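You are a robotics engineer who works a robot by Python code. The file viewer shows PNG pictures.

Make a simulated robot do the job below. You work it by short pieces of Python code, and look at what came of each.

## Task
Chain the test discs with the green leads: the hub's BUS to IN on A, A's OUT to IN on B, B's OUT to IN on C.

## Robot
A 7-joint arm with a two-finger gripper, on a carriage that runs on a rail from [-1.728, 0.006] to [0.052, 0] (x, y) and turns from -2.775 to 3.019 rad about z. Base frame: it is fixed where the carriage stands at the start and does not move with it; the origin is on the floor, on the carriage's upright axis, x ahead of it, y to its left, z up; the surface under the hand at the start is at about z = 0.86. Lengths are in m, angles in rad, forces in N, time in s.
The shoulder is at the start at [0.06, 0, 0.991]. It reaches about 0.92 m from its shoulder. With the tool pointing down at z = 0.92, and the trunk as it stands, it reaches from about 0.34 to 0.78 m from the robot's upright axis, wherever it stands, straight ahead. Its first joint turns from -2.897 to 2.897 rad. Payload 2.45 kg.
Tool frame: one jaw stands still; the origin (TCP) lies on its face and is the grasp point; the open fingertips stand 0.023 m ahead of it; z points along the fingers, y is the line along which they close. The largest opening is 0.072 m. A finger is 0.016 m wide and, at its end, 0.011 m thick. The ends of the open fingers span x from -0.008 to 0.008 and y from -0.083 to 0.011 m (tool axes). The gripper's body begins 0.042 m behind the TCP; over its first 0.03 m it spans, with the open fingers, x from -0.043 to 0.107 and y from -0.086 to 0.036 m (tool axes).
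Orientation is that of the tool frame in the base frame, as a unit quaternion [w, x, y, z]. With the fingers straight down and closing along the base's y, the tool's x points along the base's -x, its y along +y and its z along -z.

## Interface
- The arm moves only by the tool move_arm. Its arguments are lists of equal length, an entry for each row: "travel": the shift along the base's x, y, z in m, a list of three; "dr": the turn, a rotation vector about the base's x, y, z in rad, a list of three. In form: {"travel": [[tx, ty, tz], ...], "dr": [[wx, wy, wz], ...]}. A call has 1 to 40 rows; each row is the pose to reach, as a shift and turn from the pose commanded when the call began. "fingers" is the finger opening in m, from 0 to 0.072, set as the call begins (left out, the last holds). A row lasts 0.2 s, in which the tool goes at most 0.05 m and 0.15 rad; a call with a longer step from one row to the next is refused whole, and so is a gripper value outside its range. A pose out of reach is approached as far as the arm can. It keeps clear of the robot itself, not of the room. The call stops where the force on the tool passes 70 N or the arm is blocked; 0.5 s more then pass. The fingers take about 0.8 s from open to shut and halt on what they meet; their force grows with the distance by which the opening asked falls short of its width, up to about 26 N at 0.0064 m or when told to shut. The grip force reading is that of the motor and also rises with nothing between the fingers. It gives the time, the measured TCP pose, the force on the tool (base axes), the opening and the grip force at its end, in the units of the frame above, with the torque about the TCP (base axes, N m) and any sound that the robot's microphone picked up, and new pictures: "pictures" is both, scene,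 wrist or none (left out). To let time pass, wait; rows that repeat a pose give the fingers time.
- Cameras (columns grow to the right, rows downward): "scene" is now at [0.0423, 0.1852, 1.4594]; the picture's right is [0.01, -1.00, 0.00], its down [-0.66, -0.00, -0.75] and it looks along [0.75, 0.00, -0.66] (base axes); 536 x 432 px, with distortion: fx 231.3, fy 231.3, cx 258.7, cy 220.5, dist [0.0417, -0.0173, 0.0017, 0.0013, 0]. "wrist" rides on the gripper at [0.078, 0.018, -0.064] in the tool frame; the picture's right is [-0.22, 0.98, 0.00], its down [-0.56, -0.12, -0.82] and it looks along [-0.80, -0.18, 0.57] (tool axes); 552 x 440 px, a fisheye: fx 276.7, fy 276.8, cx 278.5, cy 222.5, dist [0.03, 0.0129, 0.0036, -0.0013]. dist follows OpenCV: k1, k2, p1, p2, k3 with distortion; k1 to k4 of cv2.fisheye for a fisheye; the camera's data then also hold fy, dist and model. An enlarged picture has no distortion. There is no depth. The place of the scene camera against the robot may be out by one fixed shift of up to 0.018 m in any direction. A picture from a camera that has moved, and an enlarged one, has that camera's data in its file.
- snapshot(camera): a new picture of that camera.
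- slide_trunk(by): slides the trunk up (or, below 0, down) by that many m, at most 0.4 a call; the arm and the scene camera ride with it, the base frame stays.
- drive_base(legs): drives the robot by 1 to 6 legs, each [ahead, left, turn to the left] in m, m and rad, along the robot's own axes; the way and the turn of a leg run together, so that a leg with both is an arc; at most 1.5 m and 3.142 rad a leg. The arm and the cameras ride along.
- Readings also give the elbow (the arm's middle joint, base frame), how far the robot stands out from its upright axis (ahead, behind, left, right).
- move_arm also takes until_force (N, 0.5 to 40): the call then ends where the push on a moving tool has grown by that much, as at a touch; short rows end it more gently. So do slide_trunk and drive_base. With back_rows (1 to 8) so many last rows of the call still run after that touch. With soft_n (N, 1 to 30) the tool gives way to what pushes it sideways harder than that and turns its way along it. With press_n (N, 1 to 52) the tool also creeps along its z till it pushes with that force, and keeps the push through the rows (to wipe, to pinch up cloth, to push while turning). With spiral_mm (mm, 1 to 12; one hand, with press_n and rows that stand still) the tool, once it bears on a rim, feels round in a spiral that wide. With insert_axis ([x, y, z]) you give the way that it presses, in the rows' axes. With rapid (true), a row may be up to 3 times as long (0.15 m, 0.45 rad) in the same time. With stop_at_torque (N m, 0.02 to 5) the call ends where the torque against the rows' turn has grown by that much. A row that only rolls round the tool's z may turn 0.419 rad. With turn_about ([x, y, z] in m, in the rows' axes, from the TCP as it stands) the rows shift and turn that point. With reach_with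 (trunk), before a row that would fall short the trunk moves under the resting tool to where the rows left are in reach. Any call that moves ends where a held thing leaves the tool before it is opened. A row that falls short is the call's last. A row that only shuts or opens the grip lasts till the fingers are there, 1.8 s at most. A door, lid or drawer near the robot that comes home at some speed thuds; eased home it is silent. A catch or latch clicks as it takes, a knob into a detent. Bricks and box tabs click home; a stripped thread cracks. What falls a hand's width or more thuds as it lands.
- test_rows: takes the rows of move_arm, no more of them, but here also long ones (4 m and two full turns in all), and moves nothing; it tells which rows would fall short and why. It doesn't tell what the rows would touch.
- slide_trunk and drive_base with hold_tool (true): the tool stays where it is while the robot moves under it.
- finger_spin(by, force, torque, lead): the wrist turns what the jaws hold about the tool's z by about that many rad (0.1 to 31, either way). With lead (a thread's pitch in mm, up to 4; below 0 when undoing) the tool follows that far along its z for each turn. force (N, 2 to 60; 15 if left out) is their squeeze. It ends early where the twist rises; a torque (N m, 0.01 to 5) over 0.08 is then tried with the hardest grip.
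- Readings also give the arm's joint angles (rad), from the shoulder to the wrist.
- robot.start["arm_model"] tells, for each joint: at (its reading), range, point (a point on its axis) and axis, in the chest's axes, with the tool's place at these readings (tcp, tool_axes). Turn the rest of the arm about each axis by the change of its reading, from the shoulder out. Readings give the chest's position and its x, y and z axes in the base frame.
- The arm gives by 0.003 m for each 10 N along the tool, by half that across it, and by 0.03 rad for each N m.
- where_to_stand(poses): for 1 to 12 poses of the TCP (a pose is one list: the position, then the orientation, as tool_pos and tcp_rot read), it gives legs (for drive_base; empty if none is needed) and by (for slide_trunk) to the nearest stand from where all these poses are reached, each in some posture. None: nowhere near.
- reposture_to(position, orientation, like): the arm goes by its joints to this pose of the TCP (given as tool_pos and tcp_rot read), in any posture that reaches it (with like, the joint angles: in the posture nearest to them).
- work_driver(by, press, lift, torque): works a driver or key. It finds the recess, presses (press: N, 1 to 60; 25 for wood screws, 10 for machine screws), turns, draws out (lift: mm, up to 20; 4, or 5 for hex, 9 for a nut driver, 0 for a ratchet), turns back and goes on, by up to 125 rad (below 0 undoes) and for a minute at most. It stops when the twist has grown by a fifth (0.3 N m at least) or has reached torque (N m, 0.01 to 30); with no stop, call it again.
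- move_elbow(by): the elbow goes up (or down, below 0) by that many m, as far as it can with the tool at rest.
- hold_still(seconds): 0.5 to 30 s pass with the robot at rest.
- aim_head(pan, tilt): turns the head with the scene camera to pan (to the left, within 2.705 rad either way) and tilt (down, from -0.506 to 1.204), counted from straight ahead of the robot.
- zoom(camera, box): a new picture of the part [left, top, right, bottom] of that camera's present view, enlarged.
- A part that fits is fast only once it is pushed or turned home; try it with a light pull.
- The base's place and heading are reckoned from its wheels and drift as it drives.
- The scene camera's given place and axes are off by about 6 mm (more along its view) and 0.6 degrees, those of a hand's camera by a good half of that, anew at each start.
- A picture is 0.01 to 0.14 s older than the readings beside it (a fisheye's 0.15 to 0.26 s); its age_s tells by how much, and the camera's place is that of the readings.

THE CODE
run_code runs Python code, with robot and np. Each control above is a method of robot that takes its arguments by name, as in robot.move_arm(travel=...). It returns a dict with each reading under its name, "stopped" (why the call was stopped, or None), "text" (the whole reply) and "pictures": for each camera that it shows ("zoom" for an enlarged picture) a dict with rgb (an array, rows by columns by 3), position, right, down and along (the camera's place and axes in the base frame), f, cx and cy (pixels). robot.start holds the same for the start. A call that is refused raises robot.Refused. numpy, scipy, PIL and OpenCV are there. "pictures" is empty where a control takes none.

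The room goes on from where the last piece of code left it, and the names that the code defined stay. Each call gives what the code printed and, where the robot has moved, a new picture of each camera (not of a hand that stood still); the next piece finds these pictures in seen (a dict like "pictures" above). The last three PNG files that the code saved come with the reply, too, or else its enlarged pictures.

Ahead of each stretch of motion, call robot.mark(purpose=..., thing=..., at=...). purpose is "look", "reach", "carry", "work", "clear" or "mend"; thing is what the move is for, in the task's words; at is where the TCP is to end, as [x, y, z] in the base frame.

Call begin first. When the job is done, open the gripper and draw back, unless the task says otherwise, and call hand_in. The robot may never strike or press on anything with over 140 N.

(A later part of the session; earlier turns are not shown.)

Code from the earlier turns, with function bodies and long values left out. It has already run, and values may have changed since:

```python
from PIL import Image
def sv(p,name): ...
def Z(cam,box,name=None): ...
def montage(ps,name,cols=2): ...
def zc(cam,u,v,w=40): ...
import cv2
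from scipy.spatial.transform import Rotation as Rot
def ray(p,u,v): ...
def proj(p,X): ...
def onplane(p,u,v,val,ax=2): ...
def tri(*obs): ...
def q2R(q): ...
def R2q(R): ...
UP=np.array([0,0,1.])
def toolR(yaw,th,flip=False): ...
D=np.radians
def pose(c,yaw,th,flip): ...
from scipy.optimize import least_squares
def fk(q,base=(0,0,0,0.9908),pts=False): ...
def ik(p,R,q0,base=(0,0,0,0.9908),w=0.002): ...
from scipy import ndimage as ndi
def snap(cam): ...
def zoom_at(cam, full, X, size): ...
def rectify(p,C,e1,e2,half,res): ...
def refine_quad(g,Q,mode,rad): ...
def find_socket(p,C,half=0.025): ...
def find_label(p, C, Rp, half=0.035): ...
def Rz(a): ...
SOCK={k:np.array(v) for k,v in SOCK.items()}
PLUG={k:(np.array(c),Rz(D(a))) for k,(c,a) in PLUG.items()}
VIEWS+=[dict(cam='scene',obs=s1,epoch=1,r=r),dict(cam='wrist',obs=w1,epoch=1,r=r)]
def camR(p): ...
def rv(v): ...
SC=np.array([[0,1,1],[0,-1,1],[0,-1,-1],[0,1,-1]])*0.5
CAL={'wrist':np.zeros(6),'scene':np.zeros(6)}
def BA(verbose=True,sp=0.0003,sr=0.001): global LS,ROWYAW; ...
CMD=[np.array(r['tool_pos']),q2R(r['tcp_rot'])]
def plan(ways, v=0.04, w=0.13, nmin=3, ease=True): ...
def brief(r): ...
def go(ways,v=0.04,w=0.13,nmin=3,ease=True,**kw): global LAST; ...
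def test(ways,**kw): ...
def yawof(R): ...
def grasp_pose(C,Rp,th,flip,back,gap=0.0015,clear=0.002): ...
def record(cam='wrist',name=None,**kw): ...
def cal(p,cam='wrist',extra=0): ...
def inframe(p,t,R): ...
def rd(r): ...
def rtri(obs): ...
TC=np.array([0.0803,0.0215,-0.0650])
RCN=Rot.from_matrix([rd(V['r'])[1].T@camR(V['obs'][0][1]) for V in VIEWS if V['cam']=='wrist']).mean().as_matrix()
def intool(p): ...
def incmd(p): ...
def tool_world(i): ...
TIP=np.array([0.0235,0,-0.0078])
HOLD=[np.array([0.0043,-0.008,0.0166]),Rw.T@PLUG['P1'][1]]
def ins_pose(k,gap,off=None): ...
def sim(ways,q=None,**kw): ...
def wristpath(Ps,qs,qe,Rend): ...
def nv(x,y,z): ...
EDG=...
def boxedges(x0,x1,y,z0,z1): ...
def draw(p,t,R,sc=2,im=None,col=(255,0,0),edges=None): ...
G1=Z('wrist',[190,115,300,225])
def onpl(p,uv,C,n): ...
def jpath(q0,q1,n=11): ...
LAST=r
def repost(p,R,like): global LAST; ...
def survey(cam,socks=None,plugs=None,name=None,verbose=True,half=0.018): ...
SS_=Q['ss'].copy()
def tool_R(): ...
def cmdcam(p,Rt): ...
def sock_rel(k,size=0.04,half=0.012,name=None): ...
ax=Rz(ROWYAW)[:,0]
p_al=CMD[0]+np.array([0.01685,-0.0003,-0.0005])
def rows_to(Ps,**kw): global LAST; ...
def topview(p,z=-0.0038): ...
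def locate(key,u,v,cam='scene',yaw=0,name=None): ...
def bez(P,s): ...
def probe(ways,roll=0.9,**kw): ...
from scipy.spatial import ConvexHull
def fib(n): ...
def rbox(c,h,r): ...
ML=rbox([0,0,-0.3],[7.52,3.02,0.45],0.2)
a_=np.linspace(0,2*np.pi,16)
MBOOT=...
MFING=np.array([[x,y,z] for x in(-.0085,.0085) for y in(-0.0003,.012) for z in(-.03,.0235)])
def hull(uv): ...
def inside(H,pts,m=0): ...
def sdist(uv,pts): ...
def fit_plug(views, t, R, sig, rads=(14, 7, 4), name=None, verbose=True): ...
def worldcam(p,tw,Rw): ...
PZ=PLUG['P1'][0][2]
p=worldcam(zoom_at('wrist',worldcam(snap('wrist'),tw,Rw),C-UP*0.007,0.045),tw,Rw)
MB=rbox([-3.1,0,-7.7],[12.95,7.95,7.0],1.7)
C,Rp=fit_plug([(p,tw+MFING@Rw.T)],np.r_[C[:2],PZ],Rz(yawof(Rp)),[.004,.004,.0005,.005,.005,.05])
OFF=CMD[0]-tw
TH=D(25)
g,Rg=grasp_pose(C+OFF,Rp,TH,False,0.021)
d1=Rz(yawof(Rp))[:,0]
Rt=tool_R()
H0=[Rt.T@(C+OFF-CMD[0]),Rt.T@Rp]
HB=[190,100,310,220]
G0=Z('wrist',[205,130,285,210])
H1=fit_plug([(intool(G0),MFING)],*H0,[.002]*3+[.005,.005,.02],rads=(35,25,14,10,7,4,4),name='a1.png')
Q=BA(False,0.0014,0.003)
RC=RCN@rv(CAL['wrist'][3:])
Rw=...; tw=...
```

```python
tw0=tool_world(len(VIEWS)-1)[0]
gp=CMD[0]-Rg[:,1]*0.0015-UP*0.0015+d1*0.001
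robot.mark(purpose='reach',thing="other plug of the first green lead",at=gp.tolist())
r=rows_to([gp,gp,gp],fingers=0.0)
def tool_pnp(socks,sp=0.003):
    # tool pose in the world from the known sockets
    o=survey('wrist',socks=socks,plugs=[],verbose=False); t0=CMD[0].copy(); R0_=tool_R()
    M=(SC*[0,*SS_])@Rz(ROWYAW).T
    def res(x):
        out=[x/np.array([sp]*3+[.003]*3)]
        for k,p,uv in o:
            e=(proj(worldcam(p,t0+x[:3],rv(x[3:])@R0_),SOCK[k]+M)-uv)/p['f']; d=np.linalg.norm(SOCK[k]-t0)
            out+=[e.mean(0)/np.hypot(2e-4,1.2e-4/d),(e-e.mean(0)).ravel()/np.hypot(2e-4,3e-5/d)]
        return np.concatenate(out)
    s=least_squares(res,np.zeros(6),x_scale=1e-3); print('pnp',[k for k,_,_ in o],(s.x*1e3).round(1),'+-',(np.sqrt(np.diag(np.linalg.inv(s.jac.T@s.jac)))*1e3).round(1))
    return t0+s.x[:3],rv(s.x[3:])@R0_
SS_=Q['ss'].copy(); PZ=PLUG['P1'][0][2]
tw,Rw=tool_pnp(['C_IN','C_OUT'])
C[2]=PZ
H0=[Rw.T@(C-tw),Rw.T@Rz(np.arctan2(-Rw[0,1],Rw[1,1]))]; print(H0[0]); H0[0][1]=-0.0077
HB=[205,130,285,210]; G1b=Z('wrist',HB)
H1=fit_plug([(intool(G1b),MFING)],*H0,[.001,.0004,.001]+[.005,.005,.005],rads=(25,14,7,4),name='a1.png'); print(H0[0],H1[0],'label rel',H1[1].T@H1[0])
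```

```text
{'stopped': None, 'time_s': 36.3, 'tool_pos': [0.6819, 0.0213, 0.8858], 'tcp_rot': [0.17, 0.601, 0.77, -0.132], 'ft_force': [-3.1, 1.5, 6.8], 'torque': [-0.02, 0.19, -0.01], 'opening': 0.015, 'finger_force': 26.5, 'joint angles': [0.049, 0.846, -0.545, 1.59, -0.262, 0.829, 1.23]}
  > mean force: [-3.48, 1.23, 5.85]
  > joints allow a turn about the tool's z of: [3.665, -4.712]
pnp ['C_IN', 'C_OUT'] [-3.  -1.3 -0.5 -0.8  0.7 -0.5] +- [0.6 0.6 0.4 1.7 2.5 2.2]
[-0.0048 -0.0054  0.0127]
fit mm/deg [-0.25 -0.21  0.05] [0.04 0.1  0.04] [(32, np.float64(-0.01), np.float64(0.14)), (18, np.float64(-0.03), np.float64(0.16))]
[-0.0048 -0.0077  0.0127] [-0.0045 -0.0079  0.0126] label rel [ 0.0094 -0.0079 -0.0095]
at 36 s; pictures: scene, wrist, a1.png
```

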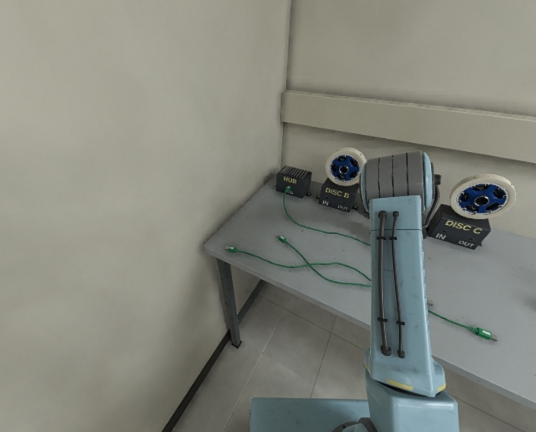

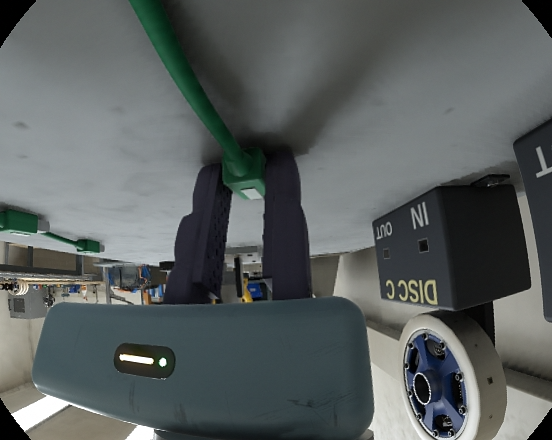

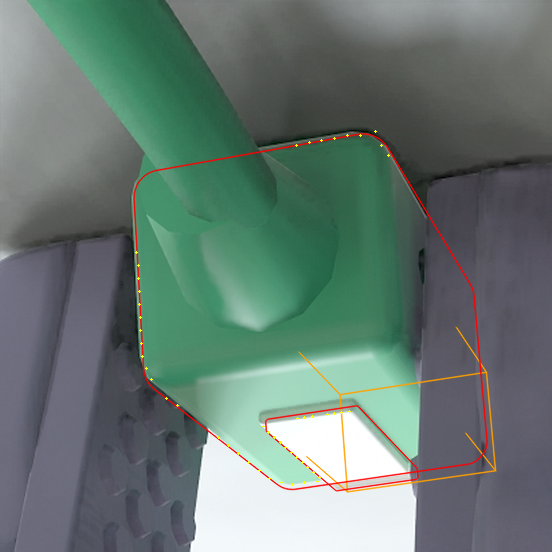

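```python
HOLD=[H1[0].copy(),H0[1].copy()]
OFF=np.array([0.0005,0,0.0015])
pi_,Ri=ins_pose('A_IN',0.016)
ways=[(CMD[0]+[0.004,0.006,0.03],Rg),(pi_,Ri)]
t=test(ways+[(pi_+ax*0.04,Ri)])
assert 'every row' in t['text']
robot.mark(purpose='carry',thing="green lead's plug to IN on A",at=pi_.tolist())
r=go(ways)
def settle():
    global LAST
    LAST=robot.hold_still(seconds=0.5); print('settled',LAST['tool_pos'],LAST['tcp_rot'],LAST['ft_force'])
settle()
tw,Rw=tool_pnp(['B_IN','B_OUT','A_OUT','C_IN'])
G2=Z('wrist',HB)
H1=fit_plug([(intool(G2),MFING)],*HOLD,[.001,.0004,.001]+[.005,.005,.005],rads=(25,14,7,4),name='a1.png'); print(HOLD[0],H1[0],'label rel',H1[1].T@H1[0])
Image.fromarray(draw(intool(G2),*HOLD,edges=[])).save('a2.png')
sv(zoom_at('scene',cal(snap('scene'),'scene'),SOCK['A_IN'],0.25),'a3.png')
```

```text
13 rows: every row is in reach
{'stopped': None, 'time_s': 39.2, 'tool_pos': [0.753, 0.1397, 0.9185], 'tcp_rot': [0.216, 0.003, 0.976, 0.0], 'ft_force': [-0.2, 0.4, -0.5], 'torque': [-0.01, 0.0, 0.03], 'opening': 0.015, 'finger_force': 26.0, 'joint angles': [0.344, 0.766, 0.045, 1.485, -0.386, 0.548, 0.25]}
  > joints allow a turn about the tool's z of: [4.014, -3.665]
  cmd [0.7535 0.14   0.9175] read-cmd mm [-0.5 -0.3  1. ] mrad [ 1.4 -0.4 -1.2]
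settled [0.7529, 0.1398, 0.9183] [0.216, 0.004, 0.976, 0.0] [0.6, 0.0, 0.2]
pnp ['B_OUT', 'A_OUT', 'C_IN'] [-0.5 -1.3 -0.9 -0.2 -0.5  2.1] +- [0.1 0.2 0.1 0.5 2.1 0.8]
fit mm/deg [ 1.28 -0.05 -0.46] [ 0.2  -0.01 -0.19] [(37, np.float64(-0.06), np.float64(0.11)), (28, np.float64(0.03), np.float64(0.06))]
[-0.0045 -0.0079  0.0126] [-0.0055 -0.008   0.0135] label rel [ 0.0107 -0.008  -0.0099]
at 40 s; pictures: scene, wrist, a1.png, a2.png, a3.png
```

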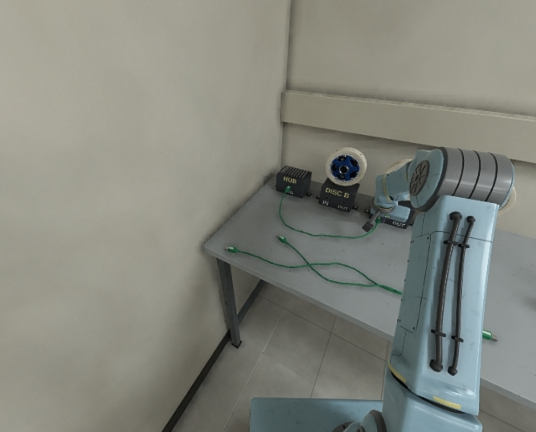

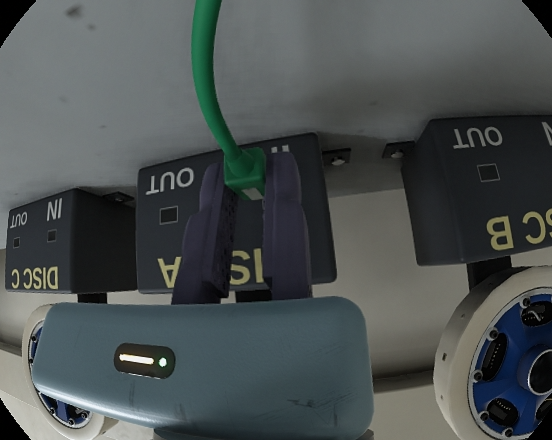

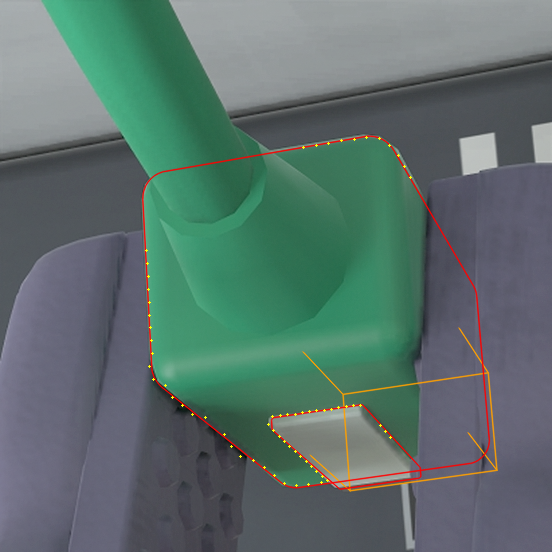

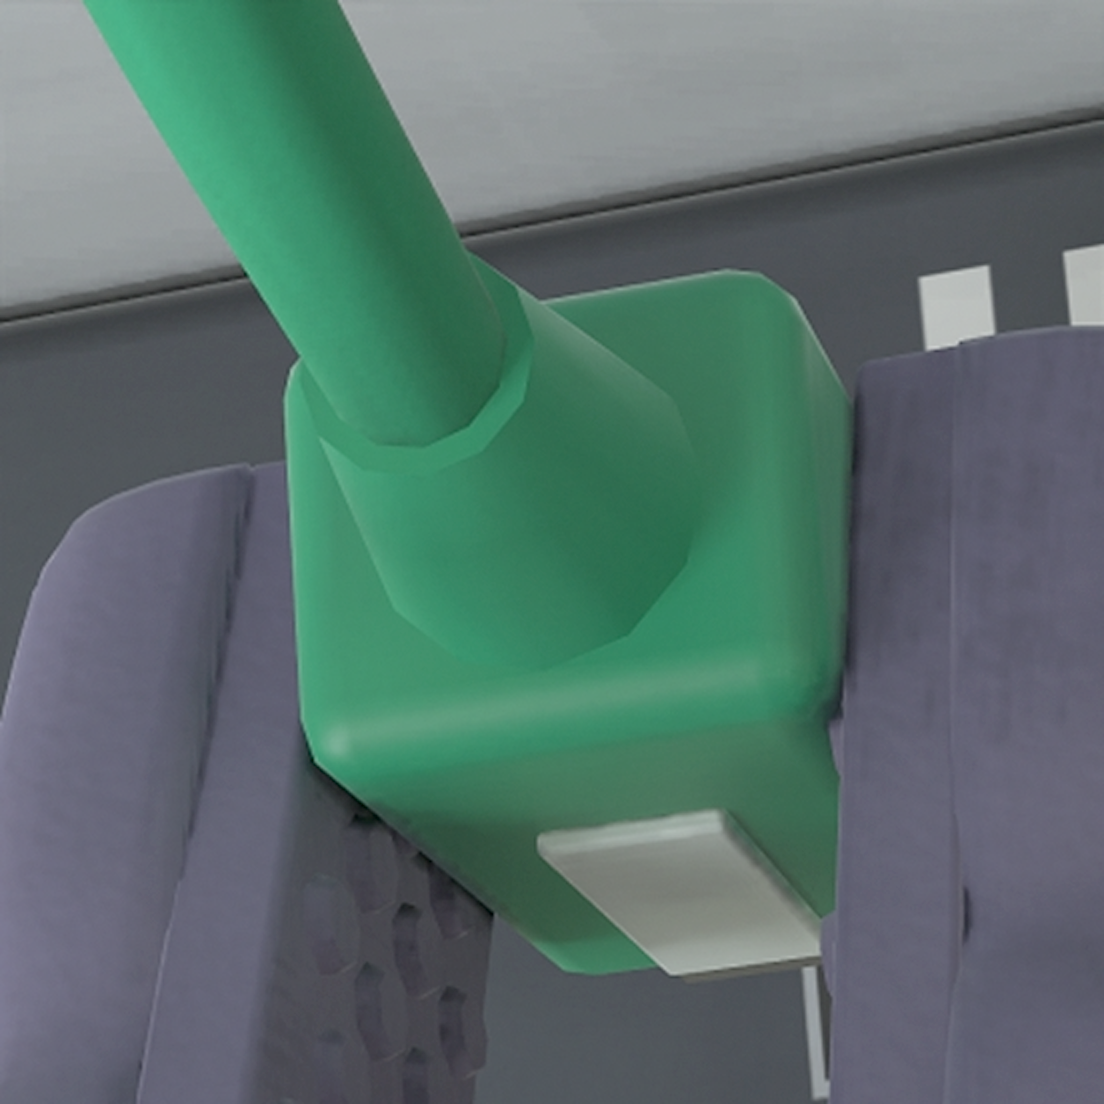

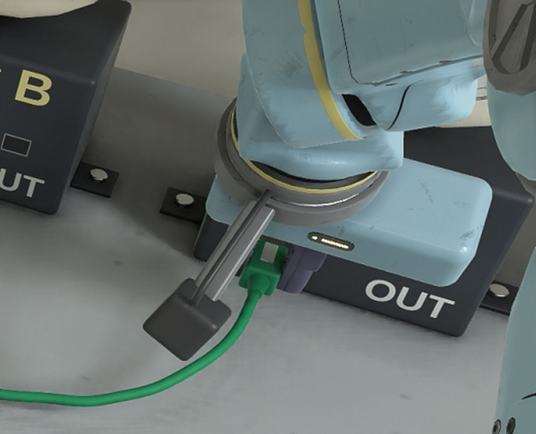

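```python
HOLD=[H1[0].copy(),HOLD[1]]
ax=Rz(ROWYAW)[:,0]
def insert(k,thing,tw,Rw,end=20.5,f=28):
    global p_al
    e=SOCK[k]-(tw+Rw@(HOLD[0]+HOLD[1]@TIP)); print('socket - tip mm',(e*1e3).round(2),'axis',(Rw@HOLD[1])[:,0])
    assert np.abs(e[1:]).max()<0.004 and 0.008<e[0]<0.03
    p_al=CMD[0]+e
    robot.mark(purpose='work',thing=thing,at=(p_al+ax*0.0137).tolist())
    ss=[-e[0]*1e3*0.68,-6,-3,-0.5,1.5,4,6.5,9,11,13,15,16.5,18]; ss+=list(np.linspace(18,end,3)[1:])
    r=rows_to([p_al+ax*s*1e-3 for s in ss],until_force=f)
    print('depth by reading',((np.array(r['tool_pos'])-p_al)*1000).round(1)); return r
r=insert('A_IN',"green lead's plug into IN on A",tw,Rw)
G3=Z('wrist',HB)
montage([draw(intool(G3),*HOLD,sc=1),zoom_at('scene',cal(snap('scene'),'scene'),SOCK['A_IN'],0.15)],'a1.png')
```

```text
socket - tip mm [14.74  1.29 -0.16] axis [ 1.     -0.0047  0.0008]
{'stopped': None, 'time_s': 42.9, 'tool_pos': [0.7834, 0.1413, 0.918], 'tcp_rot': [0.212, 0.006, 0.977, 0.0], 'ft_force': [-14.2, -1.0, 1.5], 'torque': [-0.03, 0.15, -0.13], 'opening': 0.015, 'finger_force': 25.9, 'joint angles': [0.353, 0.841, 0.056, 1.328, -0.394, 0.653, 0.192]}
  > joints allow a turn about the tool's z of: [3.84, -3.491]
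  > heard: snap
depth by reading [15.2 -0.   0.7]
at 43 s; pictures: scene, wrist, a1.png
```

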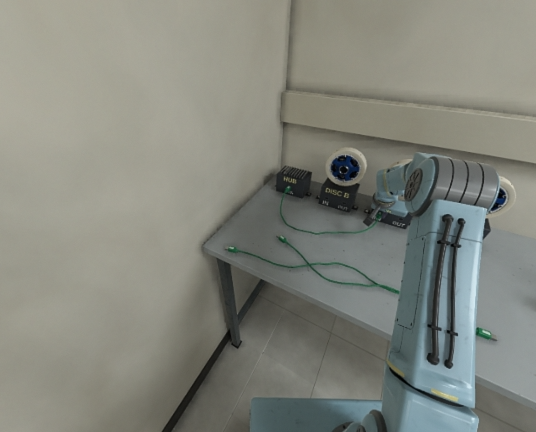

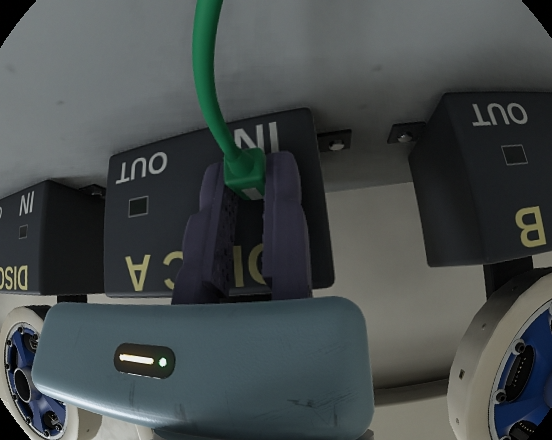

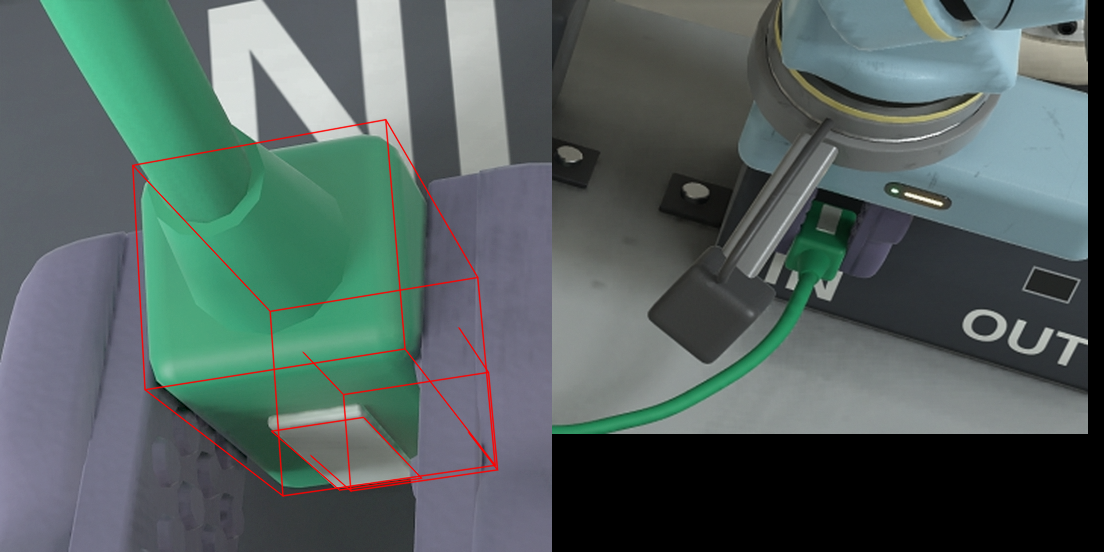

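```python
def pull(thing,k=2.7,f=5):
    s=(f-LAST['ft_force'][0])/k*1e-3
    robot.mark(purpose='work',thing=thing,at=(CMD[0]-ax*s).tolist())
    return rows_to([CMD[0]-ax*s*a for a in (0.45,0.8,1)])
r=pull("light pull on the plug in IN on A")
tw,Rw=tool_pnp(['B_OUT','A_OUT','C_IN']); print('tip depth',(tw+Rw@(HOLD[0]+HOLD[1]@TIP)-SOCK['A_IN'])*1e3)
def topmap(pics,name,z=0.864):
    res=0.001; xs=np.arange(0.86,0.33,-res); ys=np.arange(0.64,-0.3,-res); Y,X=np.meshgrid(ys,xs); P=np.stack([X,Y,np.full_like(X,z)],-1).reshape(-1,3)
    out=np.zeros(X.shape+(3,),np.uint8)
    for p in pics:
        uv=proj(p,P).reshape(*X.shape,2).astype(np.float32); h,w=p['rgb'].shape[:2]
        m=(uv[...,0]>1)&(uv[...,0]<w-2)&(uv[...,1]>1)&(uv[...,1]<h-2)&(((P-p['position'])@p['along']).reshape(X.shape)>0)
        out[m]=cv2.remap(p['rgb'],uv[...,0],uv[...,1],cv2.INTER_LINEAR)[m]
    for x in np.arange(0.4,0.85,0.1): v=int(round((0.86-x)/res)); out[v,::4]=(255,255,0); cv2.putText(out,'%.1f'%x,(2,v-2),0,0.4,(255,255,0))
    for y in np.arange(-0.2,0.61,0.1): u=int(round((0.64-y)/res)); out[::4,u]=(255,255,0); cv2.putText(out,'%.1f'%y,(u+2,520),0,0.4,(255,255,0))
    Image.fromarray(out).save(name); return out
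def scenemap(name):
    return topmap([cal(Z('scene',b),'scene') for b in ([200,160,360,290],[340,180,520,325],[290,250,450,380],[400,260,536,400])],name)
scenemap('a1.png'); topmap([cal(VIEWS[3]['r']['pictures']['scene'],'scene')],'a2.png');
```

```text
{'stopped': None, 'time_s': 43.8, 'tool_pos': [0.7831, 0.1411, 0.9177], 'tcp_rot': [0.217, 0.004, 0.976, 0.0], 'ft_force': [3.5, -0.7, 0.0], 'torque': [0.02, -0.06, -0.03], 'opening': 0.015, 'finger_force': 25.3, 'joint angles': [0.353, 0.833, 0.056, 1.349, -0.393, 0.625, 0.201]}
  > joints allow a turn about the tool's z of: [4.014, -3.665]
pnp ['B_OUT', 'A_OUT', 'C_IN'] [ 1.2 -1.3 -1.5 -0.7 -1.1  1.7] +- [0.1 0.1 0.1 0.4 1.7 0.5]
tip depth [15.184  -0.0382 -0.5727]
at 44 s; pictures: scene, wrist, a1.png, a2.png
```

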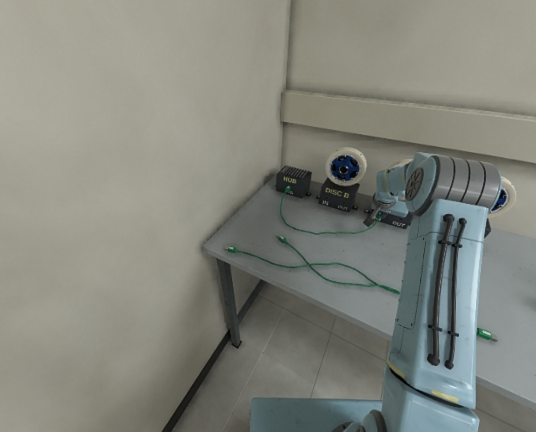

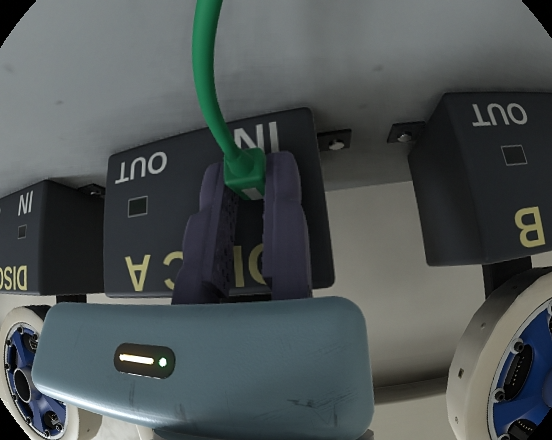

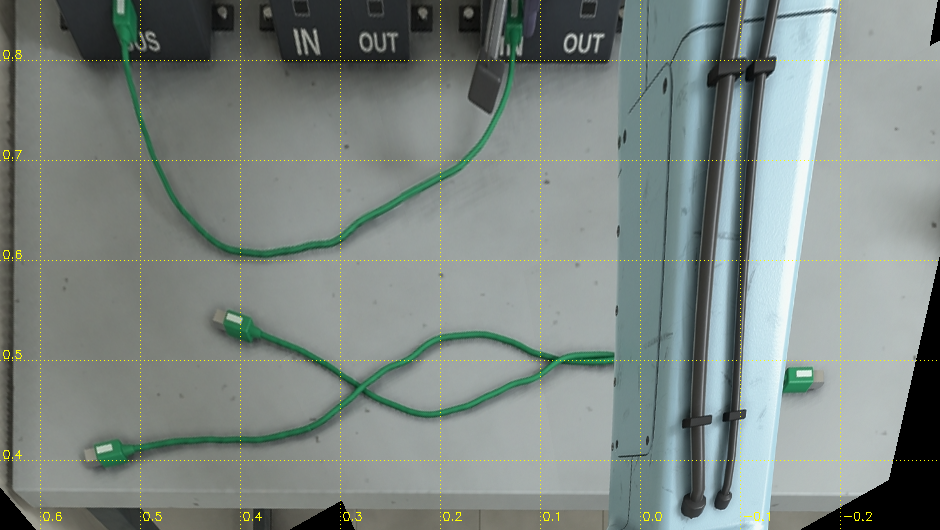

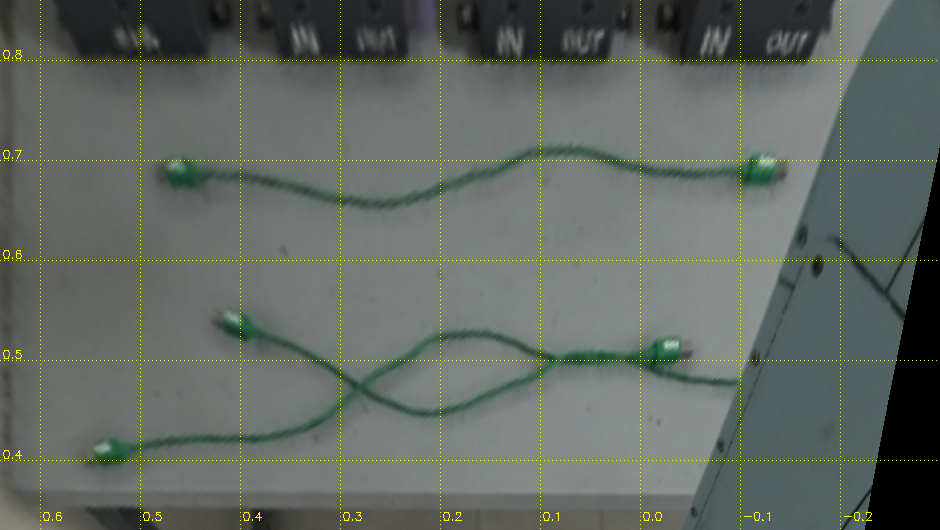

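```python
MB=rbox([-3.1,0,-7.65],[12.9,7.85,6.92],1.7)
ims=[]
for vi in (1,3):
    for k,p,uv in VIEWS[vi]['obs']:
        if k=='P4':
            q=cal(p,extra=Q[vi]); C4=np.mean([onplane(q,*a,PZ) for a in uv],0); R4=PLUG['P4'][1]
            im,_=rectify(q,C4-UP*0.0125,R4[:,0],-R4[:,1],0.04,1e-4)
            for m in range(0,801,100): im[m,::5]=(255,255,0); im[::5,m]=(255,255,0)
            cv2.rectangle(im,(400-160,400-80),(400+98,400+80),(255,0,0),1); ims.append(im)
montage(ims,'a1.png')
```

```text
at 44 s; pictures: a1.png
```

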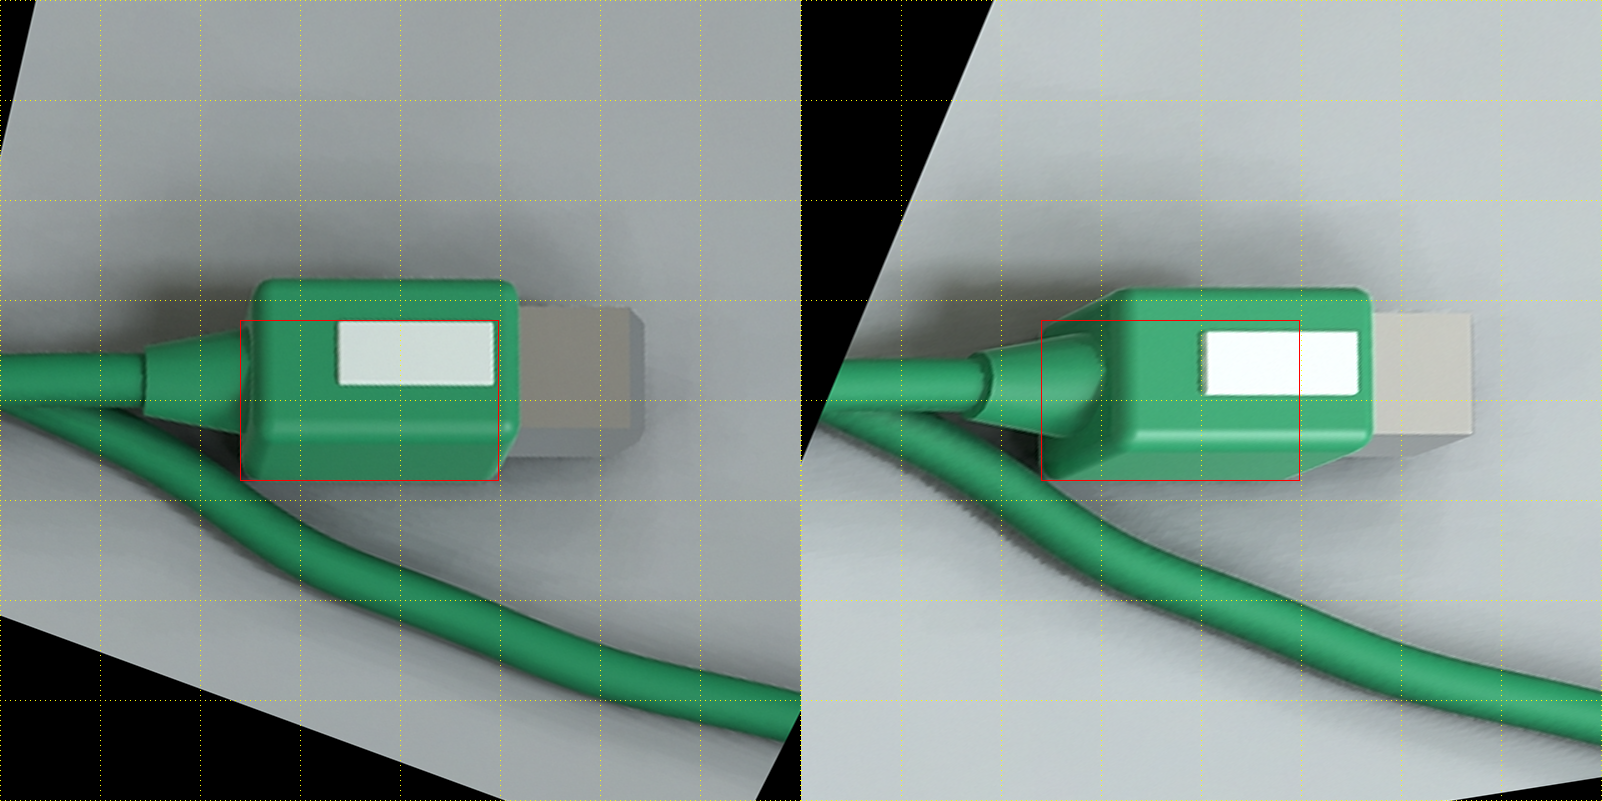

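```python
def release(thing,op=0.026):
    robot.mark(purpose='clear',thing=thing,at=(CMD[0]+[-0.02,0.002,0.045]).tolist())
    y=CMD[1][:,1]
    return rows_to([CMD[0]+ax*0.001,CMD[0]+ax*0.001+y*0.0005,CMD[0]+y*0.003],fingers=op)
OFF=np.array([0.0005,0.0008,0.0012])
C,Rp=PLUG['P4']; d1=Rp[:,0]
g,Rg=grasp_pose(C+OFF,Rp,TH,False,0.021,gap=0.002); pre=g+UP*0.033+d1*0.023
up1=CMD[0]+np.array([-0.022,0.003,0.045])
ways=[(up1,CMD[1]),((up1+pre)/2+[0,0,0.03],toolR(yawof(Rp)/2,TH)),(pre,Rg)]
t=test(ways); assert 'every row' in t['text']
r=release('plug in IN on A')
robot.mark(purpose='reach',thing="right plug of the second green lead",at=g.tolist())
r=go(ways,fingers=0.022); settle()
def find_on_table(C,Rp,name='a1.png',sig=(.004,.004,.001,.005,.005,.03)):
    # plug pose in the frame of the commands
    Rt=tool_R(); p=worldcam(zoom_at('wrist',worldcam(snap('wrist'),CMD[0],Rt),C-UP*0.007,0.05),CMD[0],Rt)
    C2,R2=fit_plug([(p,CMD[0]+MFING@Rt.T)],C,Rp,sig,rads=(35,25,14,7,4),name=name); print(C2,np.degrees(yawof(R2)).round(2)); return C2,R2
tw,Rw=tool_pnp(['A_OUT','C_IN','C_OUT'])
Cc,Rc_=find_on_table(C+CMD[0]-tw,Rp,sig=(.002,.002,.001,.005,.005,.01))
```

```text
14 rows: every row is in reach
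{'stopped': None, 'time_s': 44.8, 'tool_pos': [0.7805, 0.1425, 0.9165], 'tcp_rot': [0.217, 0.004, 0.976, 0.0], 'ft_force': [0.2, 0.3, 0.4], 'torque': [0.0, -0.03, 0.01], 'opening': 0.0262, 'finger_force': 0.1, 'joint angles': [0.346, 0.833, 0.052, 1.354, -0.393, 0.621, 0.208]}
  > joints allow a turn about the tool's z of: [4.014, -3.665]
{'stopped': None, 'time_s': 48.1, 'tool_pos': [0.5173, -0.0386, 0.9182], 'tcp_rot': [0.165, 0.643, 0.735, -0.139], 'ft_force': [0.0, 0.5, -0.7], 'torque': [0.01, -0.01, -0.02], 'opening': 0.0224, 'finger_force': 0.0, 'joint angles': [-0.042, 0.524, -0.667, 2.175, -0.389, 0.543, 1.48]}
  > joints allow a turn about the tool's z of: [4.189, -5.061]
  cmd [ 0.5193 -0.0361  0.919 ] read-cmd mm [-2.  -2.5 -0.8] mrad [ 2.6 -7.6  0.7]
settled [0.5174, -0.0385, 0.9184] [0.165, 0.642, 0.736, -0.14] [-0.7, -0.1, 0.0]
pnp [] [0. 0. 0. 0. 0. 0.] +- [3. 3. 3. 3. 3. 3.]
fit mm/deg [-0.74  3.37  1.86] [-0.02  0.25  0.81] [(52, np.float64(0.1), np.float64(0.13)), (45, np.float64(-0.06), np.float64(0.1))]
[ 0.5105 -0.0252  0.8755] -81.49
at 49 s; pictures: scene, wrist, a1.png
```

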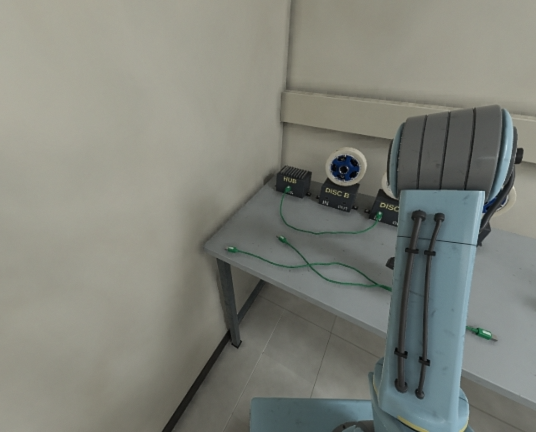

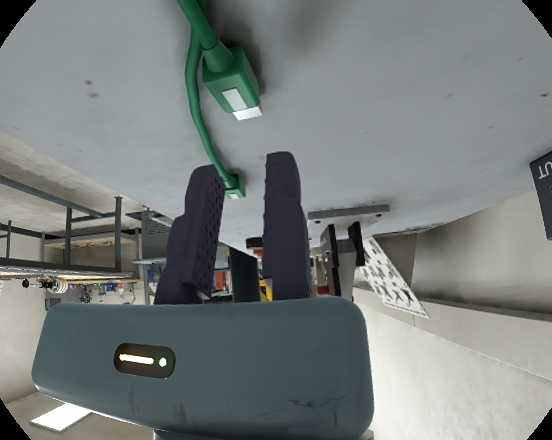

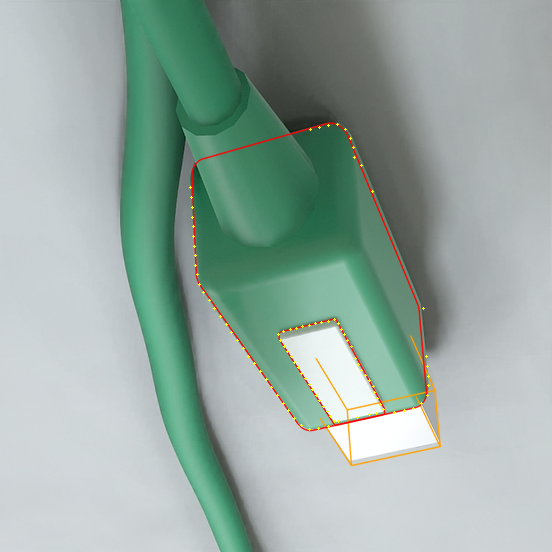

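```python
Rp=Rz(D(-82)); d1=Rp[:,0]
g,Rg=grasp_pose(Cc,Rp,TH,False,0.0205,gap=0.003,clear=0.0015)
robot.mark(purpose='reach',thing="right plug of the second green lead",at=g.tolist())
r=go([(g+UP*0.018+d1*0.023,Rg),(g+UP*0.003+d1*0.022,Rg),(g+d1*0.017,Rg),(g,Rg)],v=0.005,until_force=6); settle()
Rt=tool_R(); H0=[Rt.T@(Cc-CMD[0]),Rt.T@Rp]
G0=Z('wrist',[190,110,300,220])
H1=fit_plug([(intool(G0),MFING)],*H0,[.001]*3+[.005,.005,.02],rads=(25,14,7,4),name='a1.png'); print(H0[0],H1[0],'label rel',Rp.T@Rt@H1[0])
```

```text
{'stopped': None, 'time_s': 51.5, 'tool_pos': [0.5192, -0.0141, 0.8862], 'tcp_rot': [0.165, 0.642, 0.736, -0.14], 'ft_force': [0.0, -0.5, 0.2], 'torque': [-0.01, 0.01, -0.02], 'opening': 0.0224, 'finger_force': 0.3, 'joint angles': [-0.079, 0.604, -0.644, 2.183, -0.332, 0.476, 1.545]}
  > joints allow a turn about the tool's z of: [3.84, -5.236]
  cmd [ 0.5199 -0.0133  0.8862] read-cmd mm [-0.7 -0.8 -0. ] mrad [ 1.1 -5.7 -2.1]
settled [0.5193, -0.0142, 0.8862] [0.165, 0.642, 0.736, -0.14] [0.0, 0.3, -0.2]
fit mm/deg [-2.2  -3.48 -0.78] [-0.08  0.05 -1.15] [(44, np.float64(0.01), np.float64(0.12)), (9, np.float64(0.17), np.float64(0.03))]
[-0.005  -0.011   0.0141] [-0.0027 -0.0145  0.0139] label rel [ 0.0083 -0.0145 -0.0115]
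at 52 s; pictures: scene, wrist, a1.png
```

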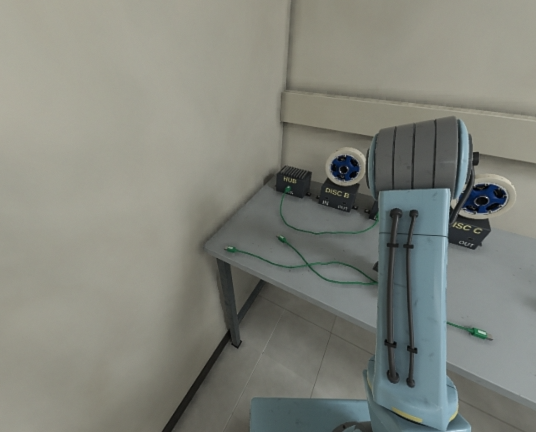

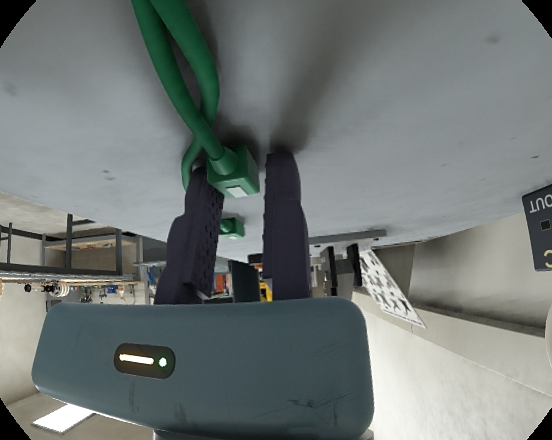

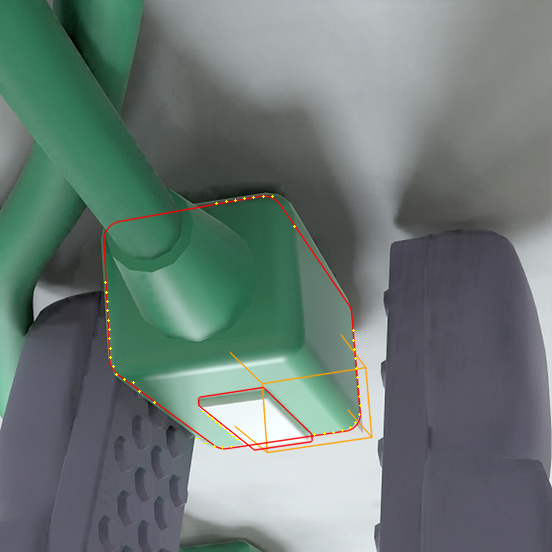

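```python
gp=CMD[0]-Rg[:,1]*0.004-d1*0.002
robot.mark(purpose='reach',thing="right plug of the second green lead",at=gp.tolist())
r=rows_to([gp]); r=rows_to([gp,gp],fingers=0.0)
def measure_hold(t0,R0_,name='a1.png',sig=(.0015,.0003,.001,.005,.005,.005)):
    G=Z('wrist',HB)
    H=fit_plug([(intool(G),MFING)],t0,R0_,sig,rads=(25,14,7,4),name=name); print('hold',H[0],'label rel',R0_.T@H[0]); return H
Rt=tool_R(); RH=Rt.T@Rz(np.arctan2(-Rt[0,1],Rt[1,1]))
H1=measure_hold(RH@np.array([0.0105,-0.0078,-0.0112]),RH)
```

```text
{'stopped': None, 'time_s': 52.6, 'tool_pos': [0.5151, -0.0123, 0.8848], 'tcp_rot': [0.165, 0.642, 0.736, -0.14], 'ft_force': [0.5, 0.1, 0.9], 'torque': [-0.01, -0.01, 0.02], 'opening': 0.0224, 'finger_force': 0.2, 'joint angles': [-0.087, 0.599, -0.651, 2.197, -0.333, 0.468, 1.55]}
  > joints allow a turn about the tool's z of: [3.84, -5.236]
{'stopped': None, 'time_s': 53.9, 'tool_pos': [0.5152, -0.0124, 0.8848], 'tcp_rot': [0.165, 0.642, 0.736, -0.14], 'ft_force': [-0.6, -0.3, 1.5], 'torque': [0.02, -0.01, 0.01], 'opening': 0.015, 'finger_force': 25.5, 'joint angles': [-0.089, 0.599, -0.651, 2.197, -0.333, 0.468, 1.55]}
  > mean force: [0.01, -0.1, 0.34]
  > joints allow a turn about the tool's z of: [3.84, -5.236]
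fit mm/deg [-3.21 -0.26  0.68] [0.08 0.14 0.05] [(39, np.float64(0.02), np.float64(0.15)), (21, np.float64(-0.19), np.float64(0.09))]
hold [-0.0022 -0.0081  0.0126] label rel [ 0.0073 -0.0081 -0.0105]
at 54 s; pictures: scene, wrist, a1.png
```

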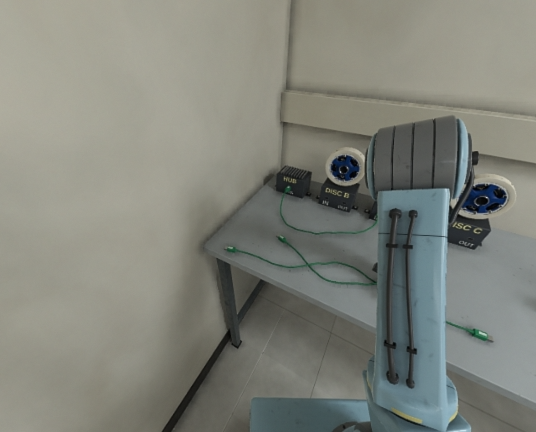

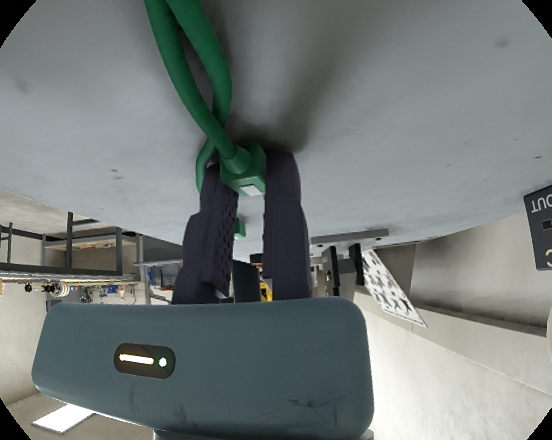

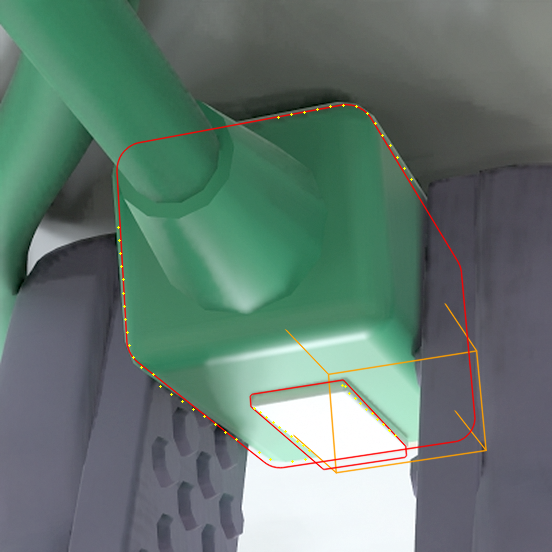

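```python
HA=fit_plug([(intool(G2),MFING)],*HOLD,[.003,.0001,.002]+[.003,.03,.003],rads=(14,7,4,4)); print('A_IN grip',HOLD[1].T@HA[0])
G=Z('wrist',HB)
t0=H1[0].copy(); t0[1]=HOLD[0][1]
H2=fit_plug([(intool(G),MFING)],t0,RH,[.003,.0001,.002]+[.003,.03,.003],rads=(14,7,4,4),name='a1.png'); print('now',RH.T@H2[0])
montage([G2,G],'a2.png')
```

```text
fit mm/deg [-0.23  0.03  0.07] [ 0.07 -0.38 -0.08] [(37, np.float64(-0.02), np.float64(0.14)), (29, np.float64(-0.0), np.float64(0.08))]
A_IN grip [ 0.0105 -0.0079 -0.0099]
fit mm/deg [-0.24  0.   -0.07] [ 0.04  1.61 -0.01] [(39, np.float64(0.01), np.float64(0.11)), (22, np.float64(-0.21), np.float64(0.11))]
now [ 0.007  -0.0079 -0.0106]
at 54 s; pictures: a1.png, a2.png
```

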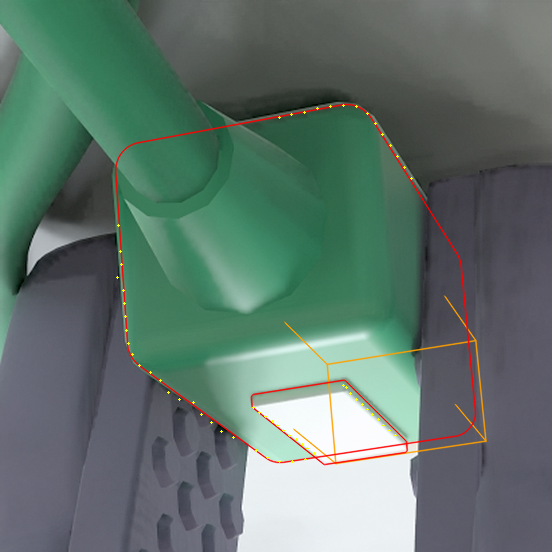

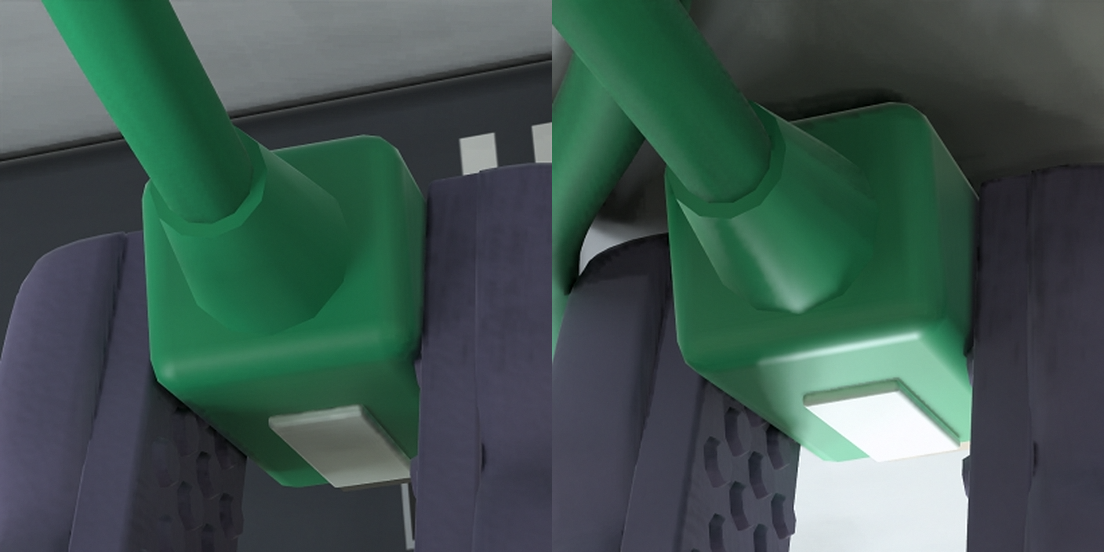

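```python
gp=CMD[0]-d1*0.0045
robot.mark(purpose='mend',thing="right plug of the second green lead",at=gp.tolist())
y=Rg[:,1]
r=rows_to([CMD[0]+y*0.0005,CMD[0]+y*0.001,gp+y*0.001],fingers=0.022); r=rows_to([gp,gp],fingers=0.0); settle()
H1=measure_hold(RH@np.array([0.011,-0.0079,-0.0108]),RH,sig=(.003,.0001,.002,.003,.02,.003))
```

```text
{'stopped': None, 'time_s': 55.1, 'tool_pos': [0.5156, -0.0088, 0.8858], 'tcp_rot': [0.165, 0.641, 0.736, -0.14], 'ft_force': [0.2, -0.1, -1.0], 'torque': [0.01, -0.01, 0.03], 'opening': 0.0222, 'finger_force': 0.6, 'joint angles': [-0.099, 0.6, -0.651, 2.194, -0.332, 0.476, 1.555]}
  > joints allow a turn about the tool's z of: [3.84, -5.236]
{'stopped': None, 'time_s': 55.8, 'tool_pos': [0.5139, -0.0079, 0.8856], 'tcp_rot': [0.166, 0.641, 0.737, -0.14], 'ft_force': [-0.5, -1.4, 2.7], 'torque': [-0.14, 0.07, 0.03], 'opening': 0.0152, 'finger_force': 21.7, 'joint angles': [-0.103, 0.602, -0.653, 2.194, -0.332, 0.475, 1.557]}
  > joints allow a turn about the tool's z of: [3.84, -5.236]
settled [0.5138, -0.0078, 0.8856] [0.165, 0.641, 0.737, -0.138] [0.3, -0.1, 0.5]
fit mm/deg [-0.21  0.02  0.31] [ 0.03  1.4  -0.03] [(38, np.float64(0.0), np.float64(0.12)), (11, np.float64(-0.01), np.float64(0.1))]
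hold [-0.0054 -0.0079  0.014 ] label rel [ 0.0108 -0.0079 -0.0105]
at 56 s; pictures: scene, wrist, a1.png
```

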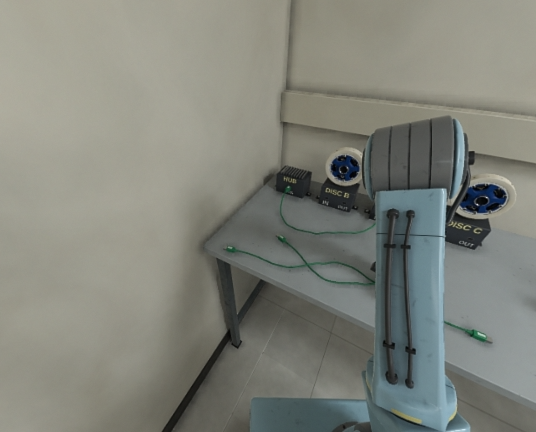

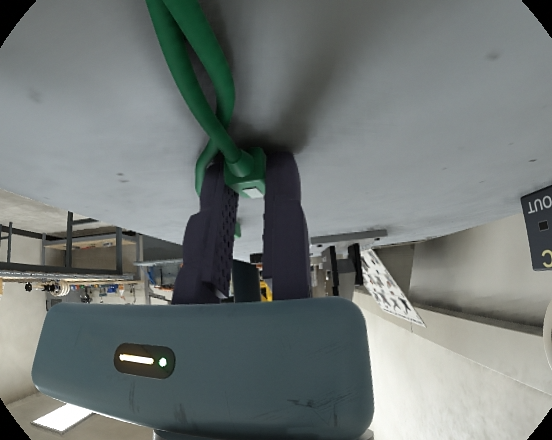

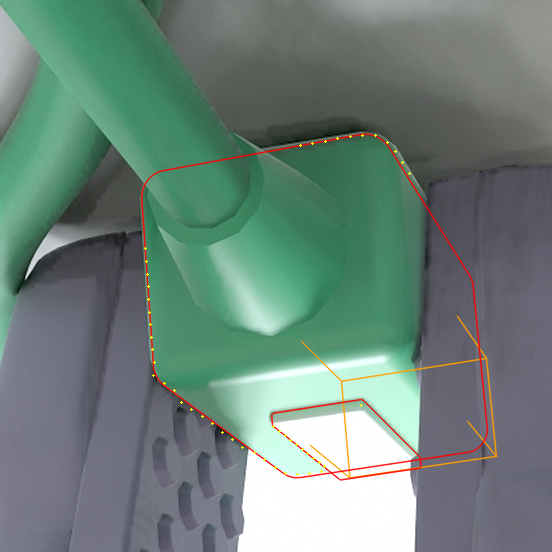

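```python
HOLD=[H1[0].copy(),RH@rv([0,D(1.5),0])]
OFF=np.array([0.0012,0.0018,0.001])
pi_,Ri=ins_pose('A_OUT',0.016)
ways=[(CMD[0]+[0.006,0.003,0.022],Rg),(np.array([0.65,0.05,0.917]),toolR(D(-35),TH)),(pi_,Ri)]
t=test(ways+[(pi_+ax*0.04,Ri)]); assert 'every row' in t['text']
robot.mark(purpose='carry',thing="second green lead's plug to OUT on A",at=pi_.tolist())
r=go(ways,v=0.025); settle()
tw,Rw=tool_pnp(['B_OUT','C_IN','C_OUT'])
H1=measure_hold(*HOLD,sig=(.002,.0001,.002,.003,.03,.003))
scenemap('a2.png');
```

```text
14 rows: every row is in reach
{'stopped': None, 'time_s': 59.4, 'tool_pos': [0.7505, 0.0726, 0.9167], 'tcp_rot': [0.23, 0.004, 0.973, 0.004], 'ft_force': [0.0, 0.1, 0.6], 'torque': [-0.01, 0.0, -0.04], 'opening': 0.0151, 'finger_force': 25.9, 'joint angles': [0.545, 0.747, 0.182, 1.553, -0.49, 0.473, 0.262]}
  > joints allow a turn about the tool's z of: [4.189, -3.665]
  cmd [0.7523 0.0717 0.9177] read-cmd mm [-1.8  0.9 -1. ] mrad [ 5.8 -1.9 -1.4]
settled [0.7504, 0.0724, 0.9167] [0.229, 0.005, 0.973, 0.004] [0.6, 0.6, -1.0]
pnp ['C_IN', 'C_OUT'] [-0.9  0.4 -1.7  1.6 -1.   0.7] +- [0.7 0.4 0.4 1.5 2.3 2. ]
fit mm/deg [-0.11  0.04 -0.07] [ 0.05  0.3  -0.04] [(35, np.float64(-0.0), np.float64(0.14)), (25, np.float64(-0.01), np.float64(0.09))]
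hold [-0.0052 -0.0079  0.0141] label rel [ 0.011  -0.0078 -0.0103]
at 60 s; pictures: scene, wrist, a1.png, a2.png
```

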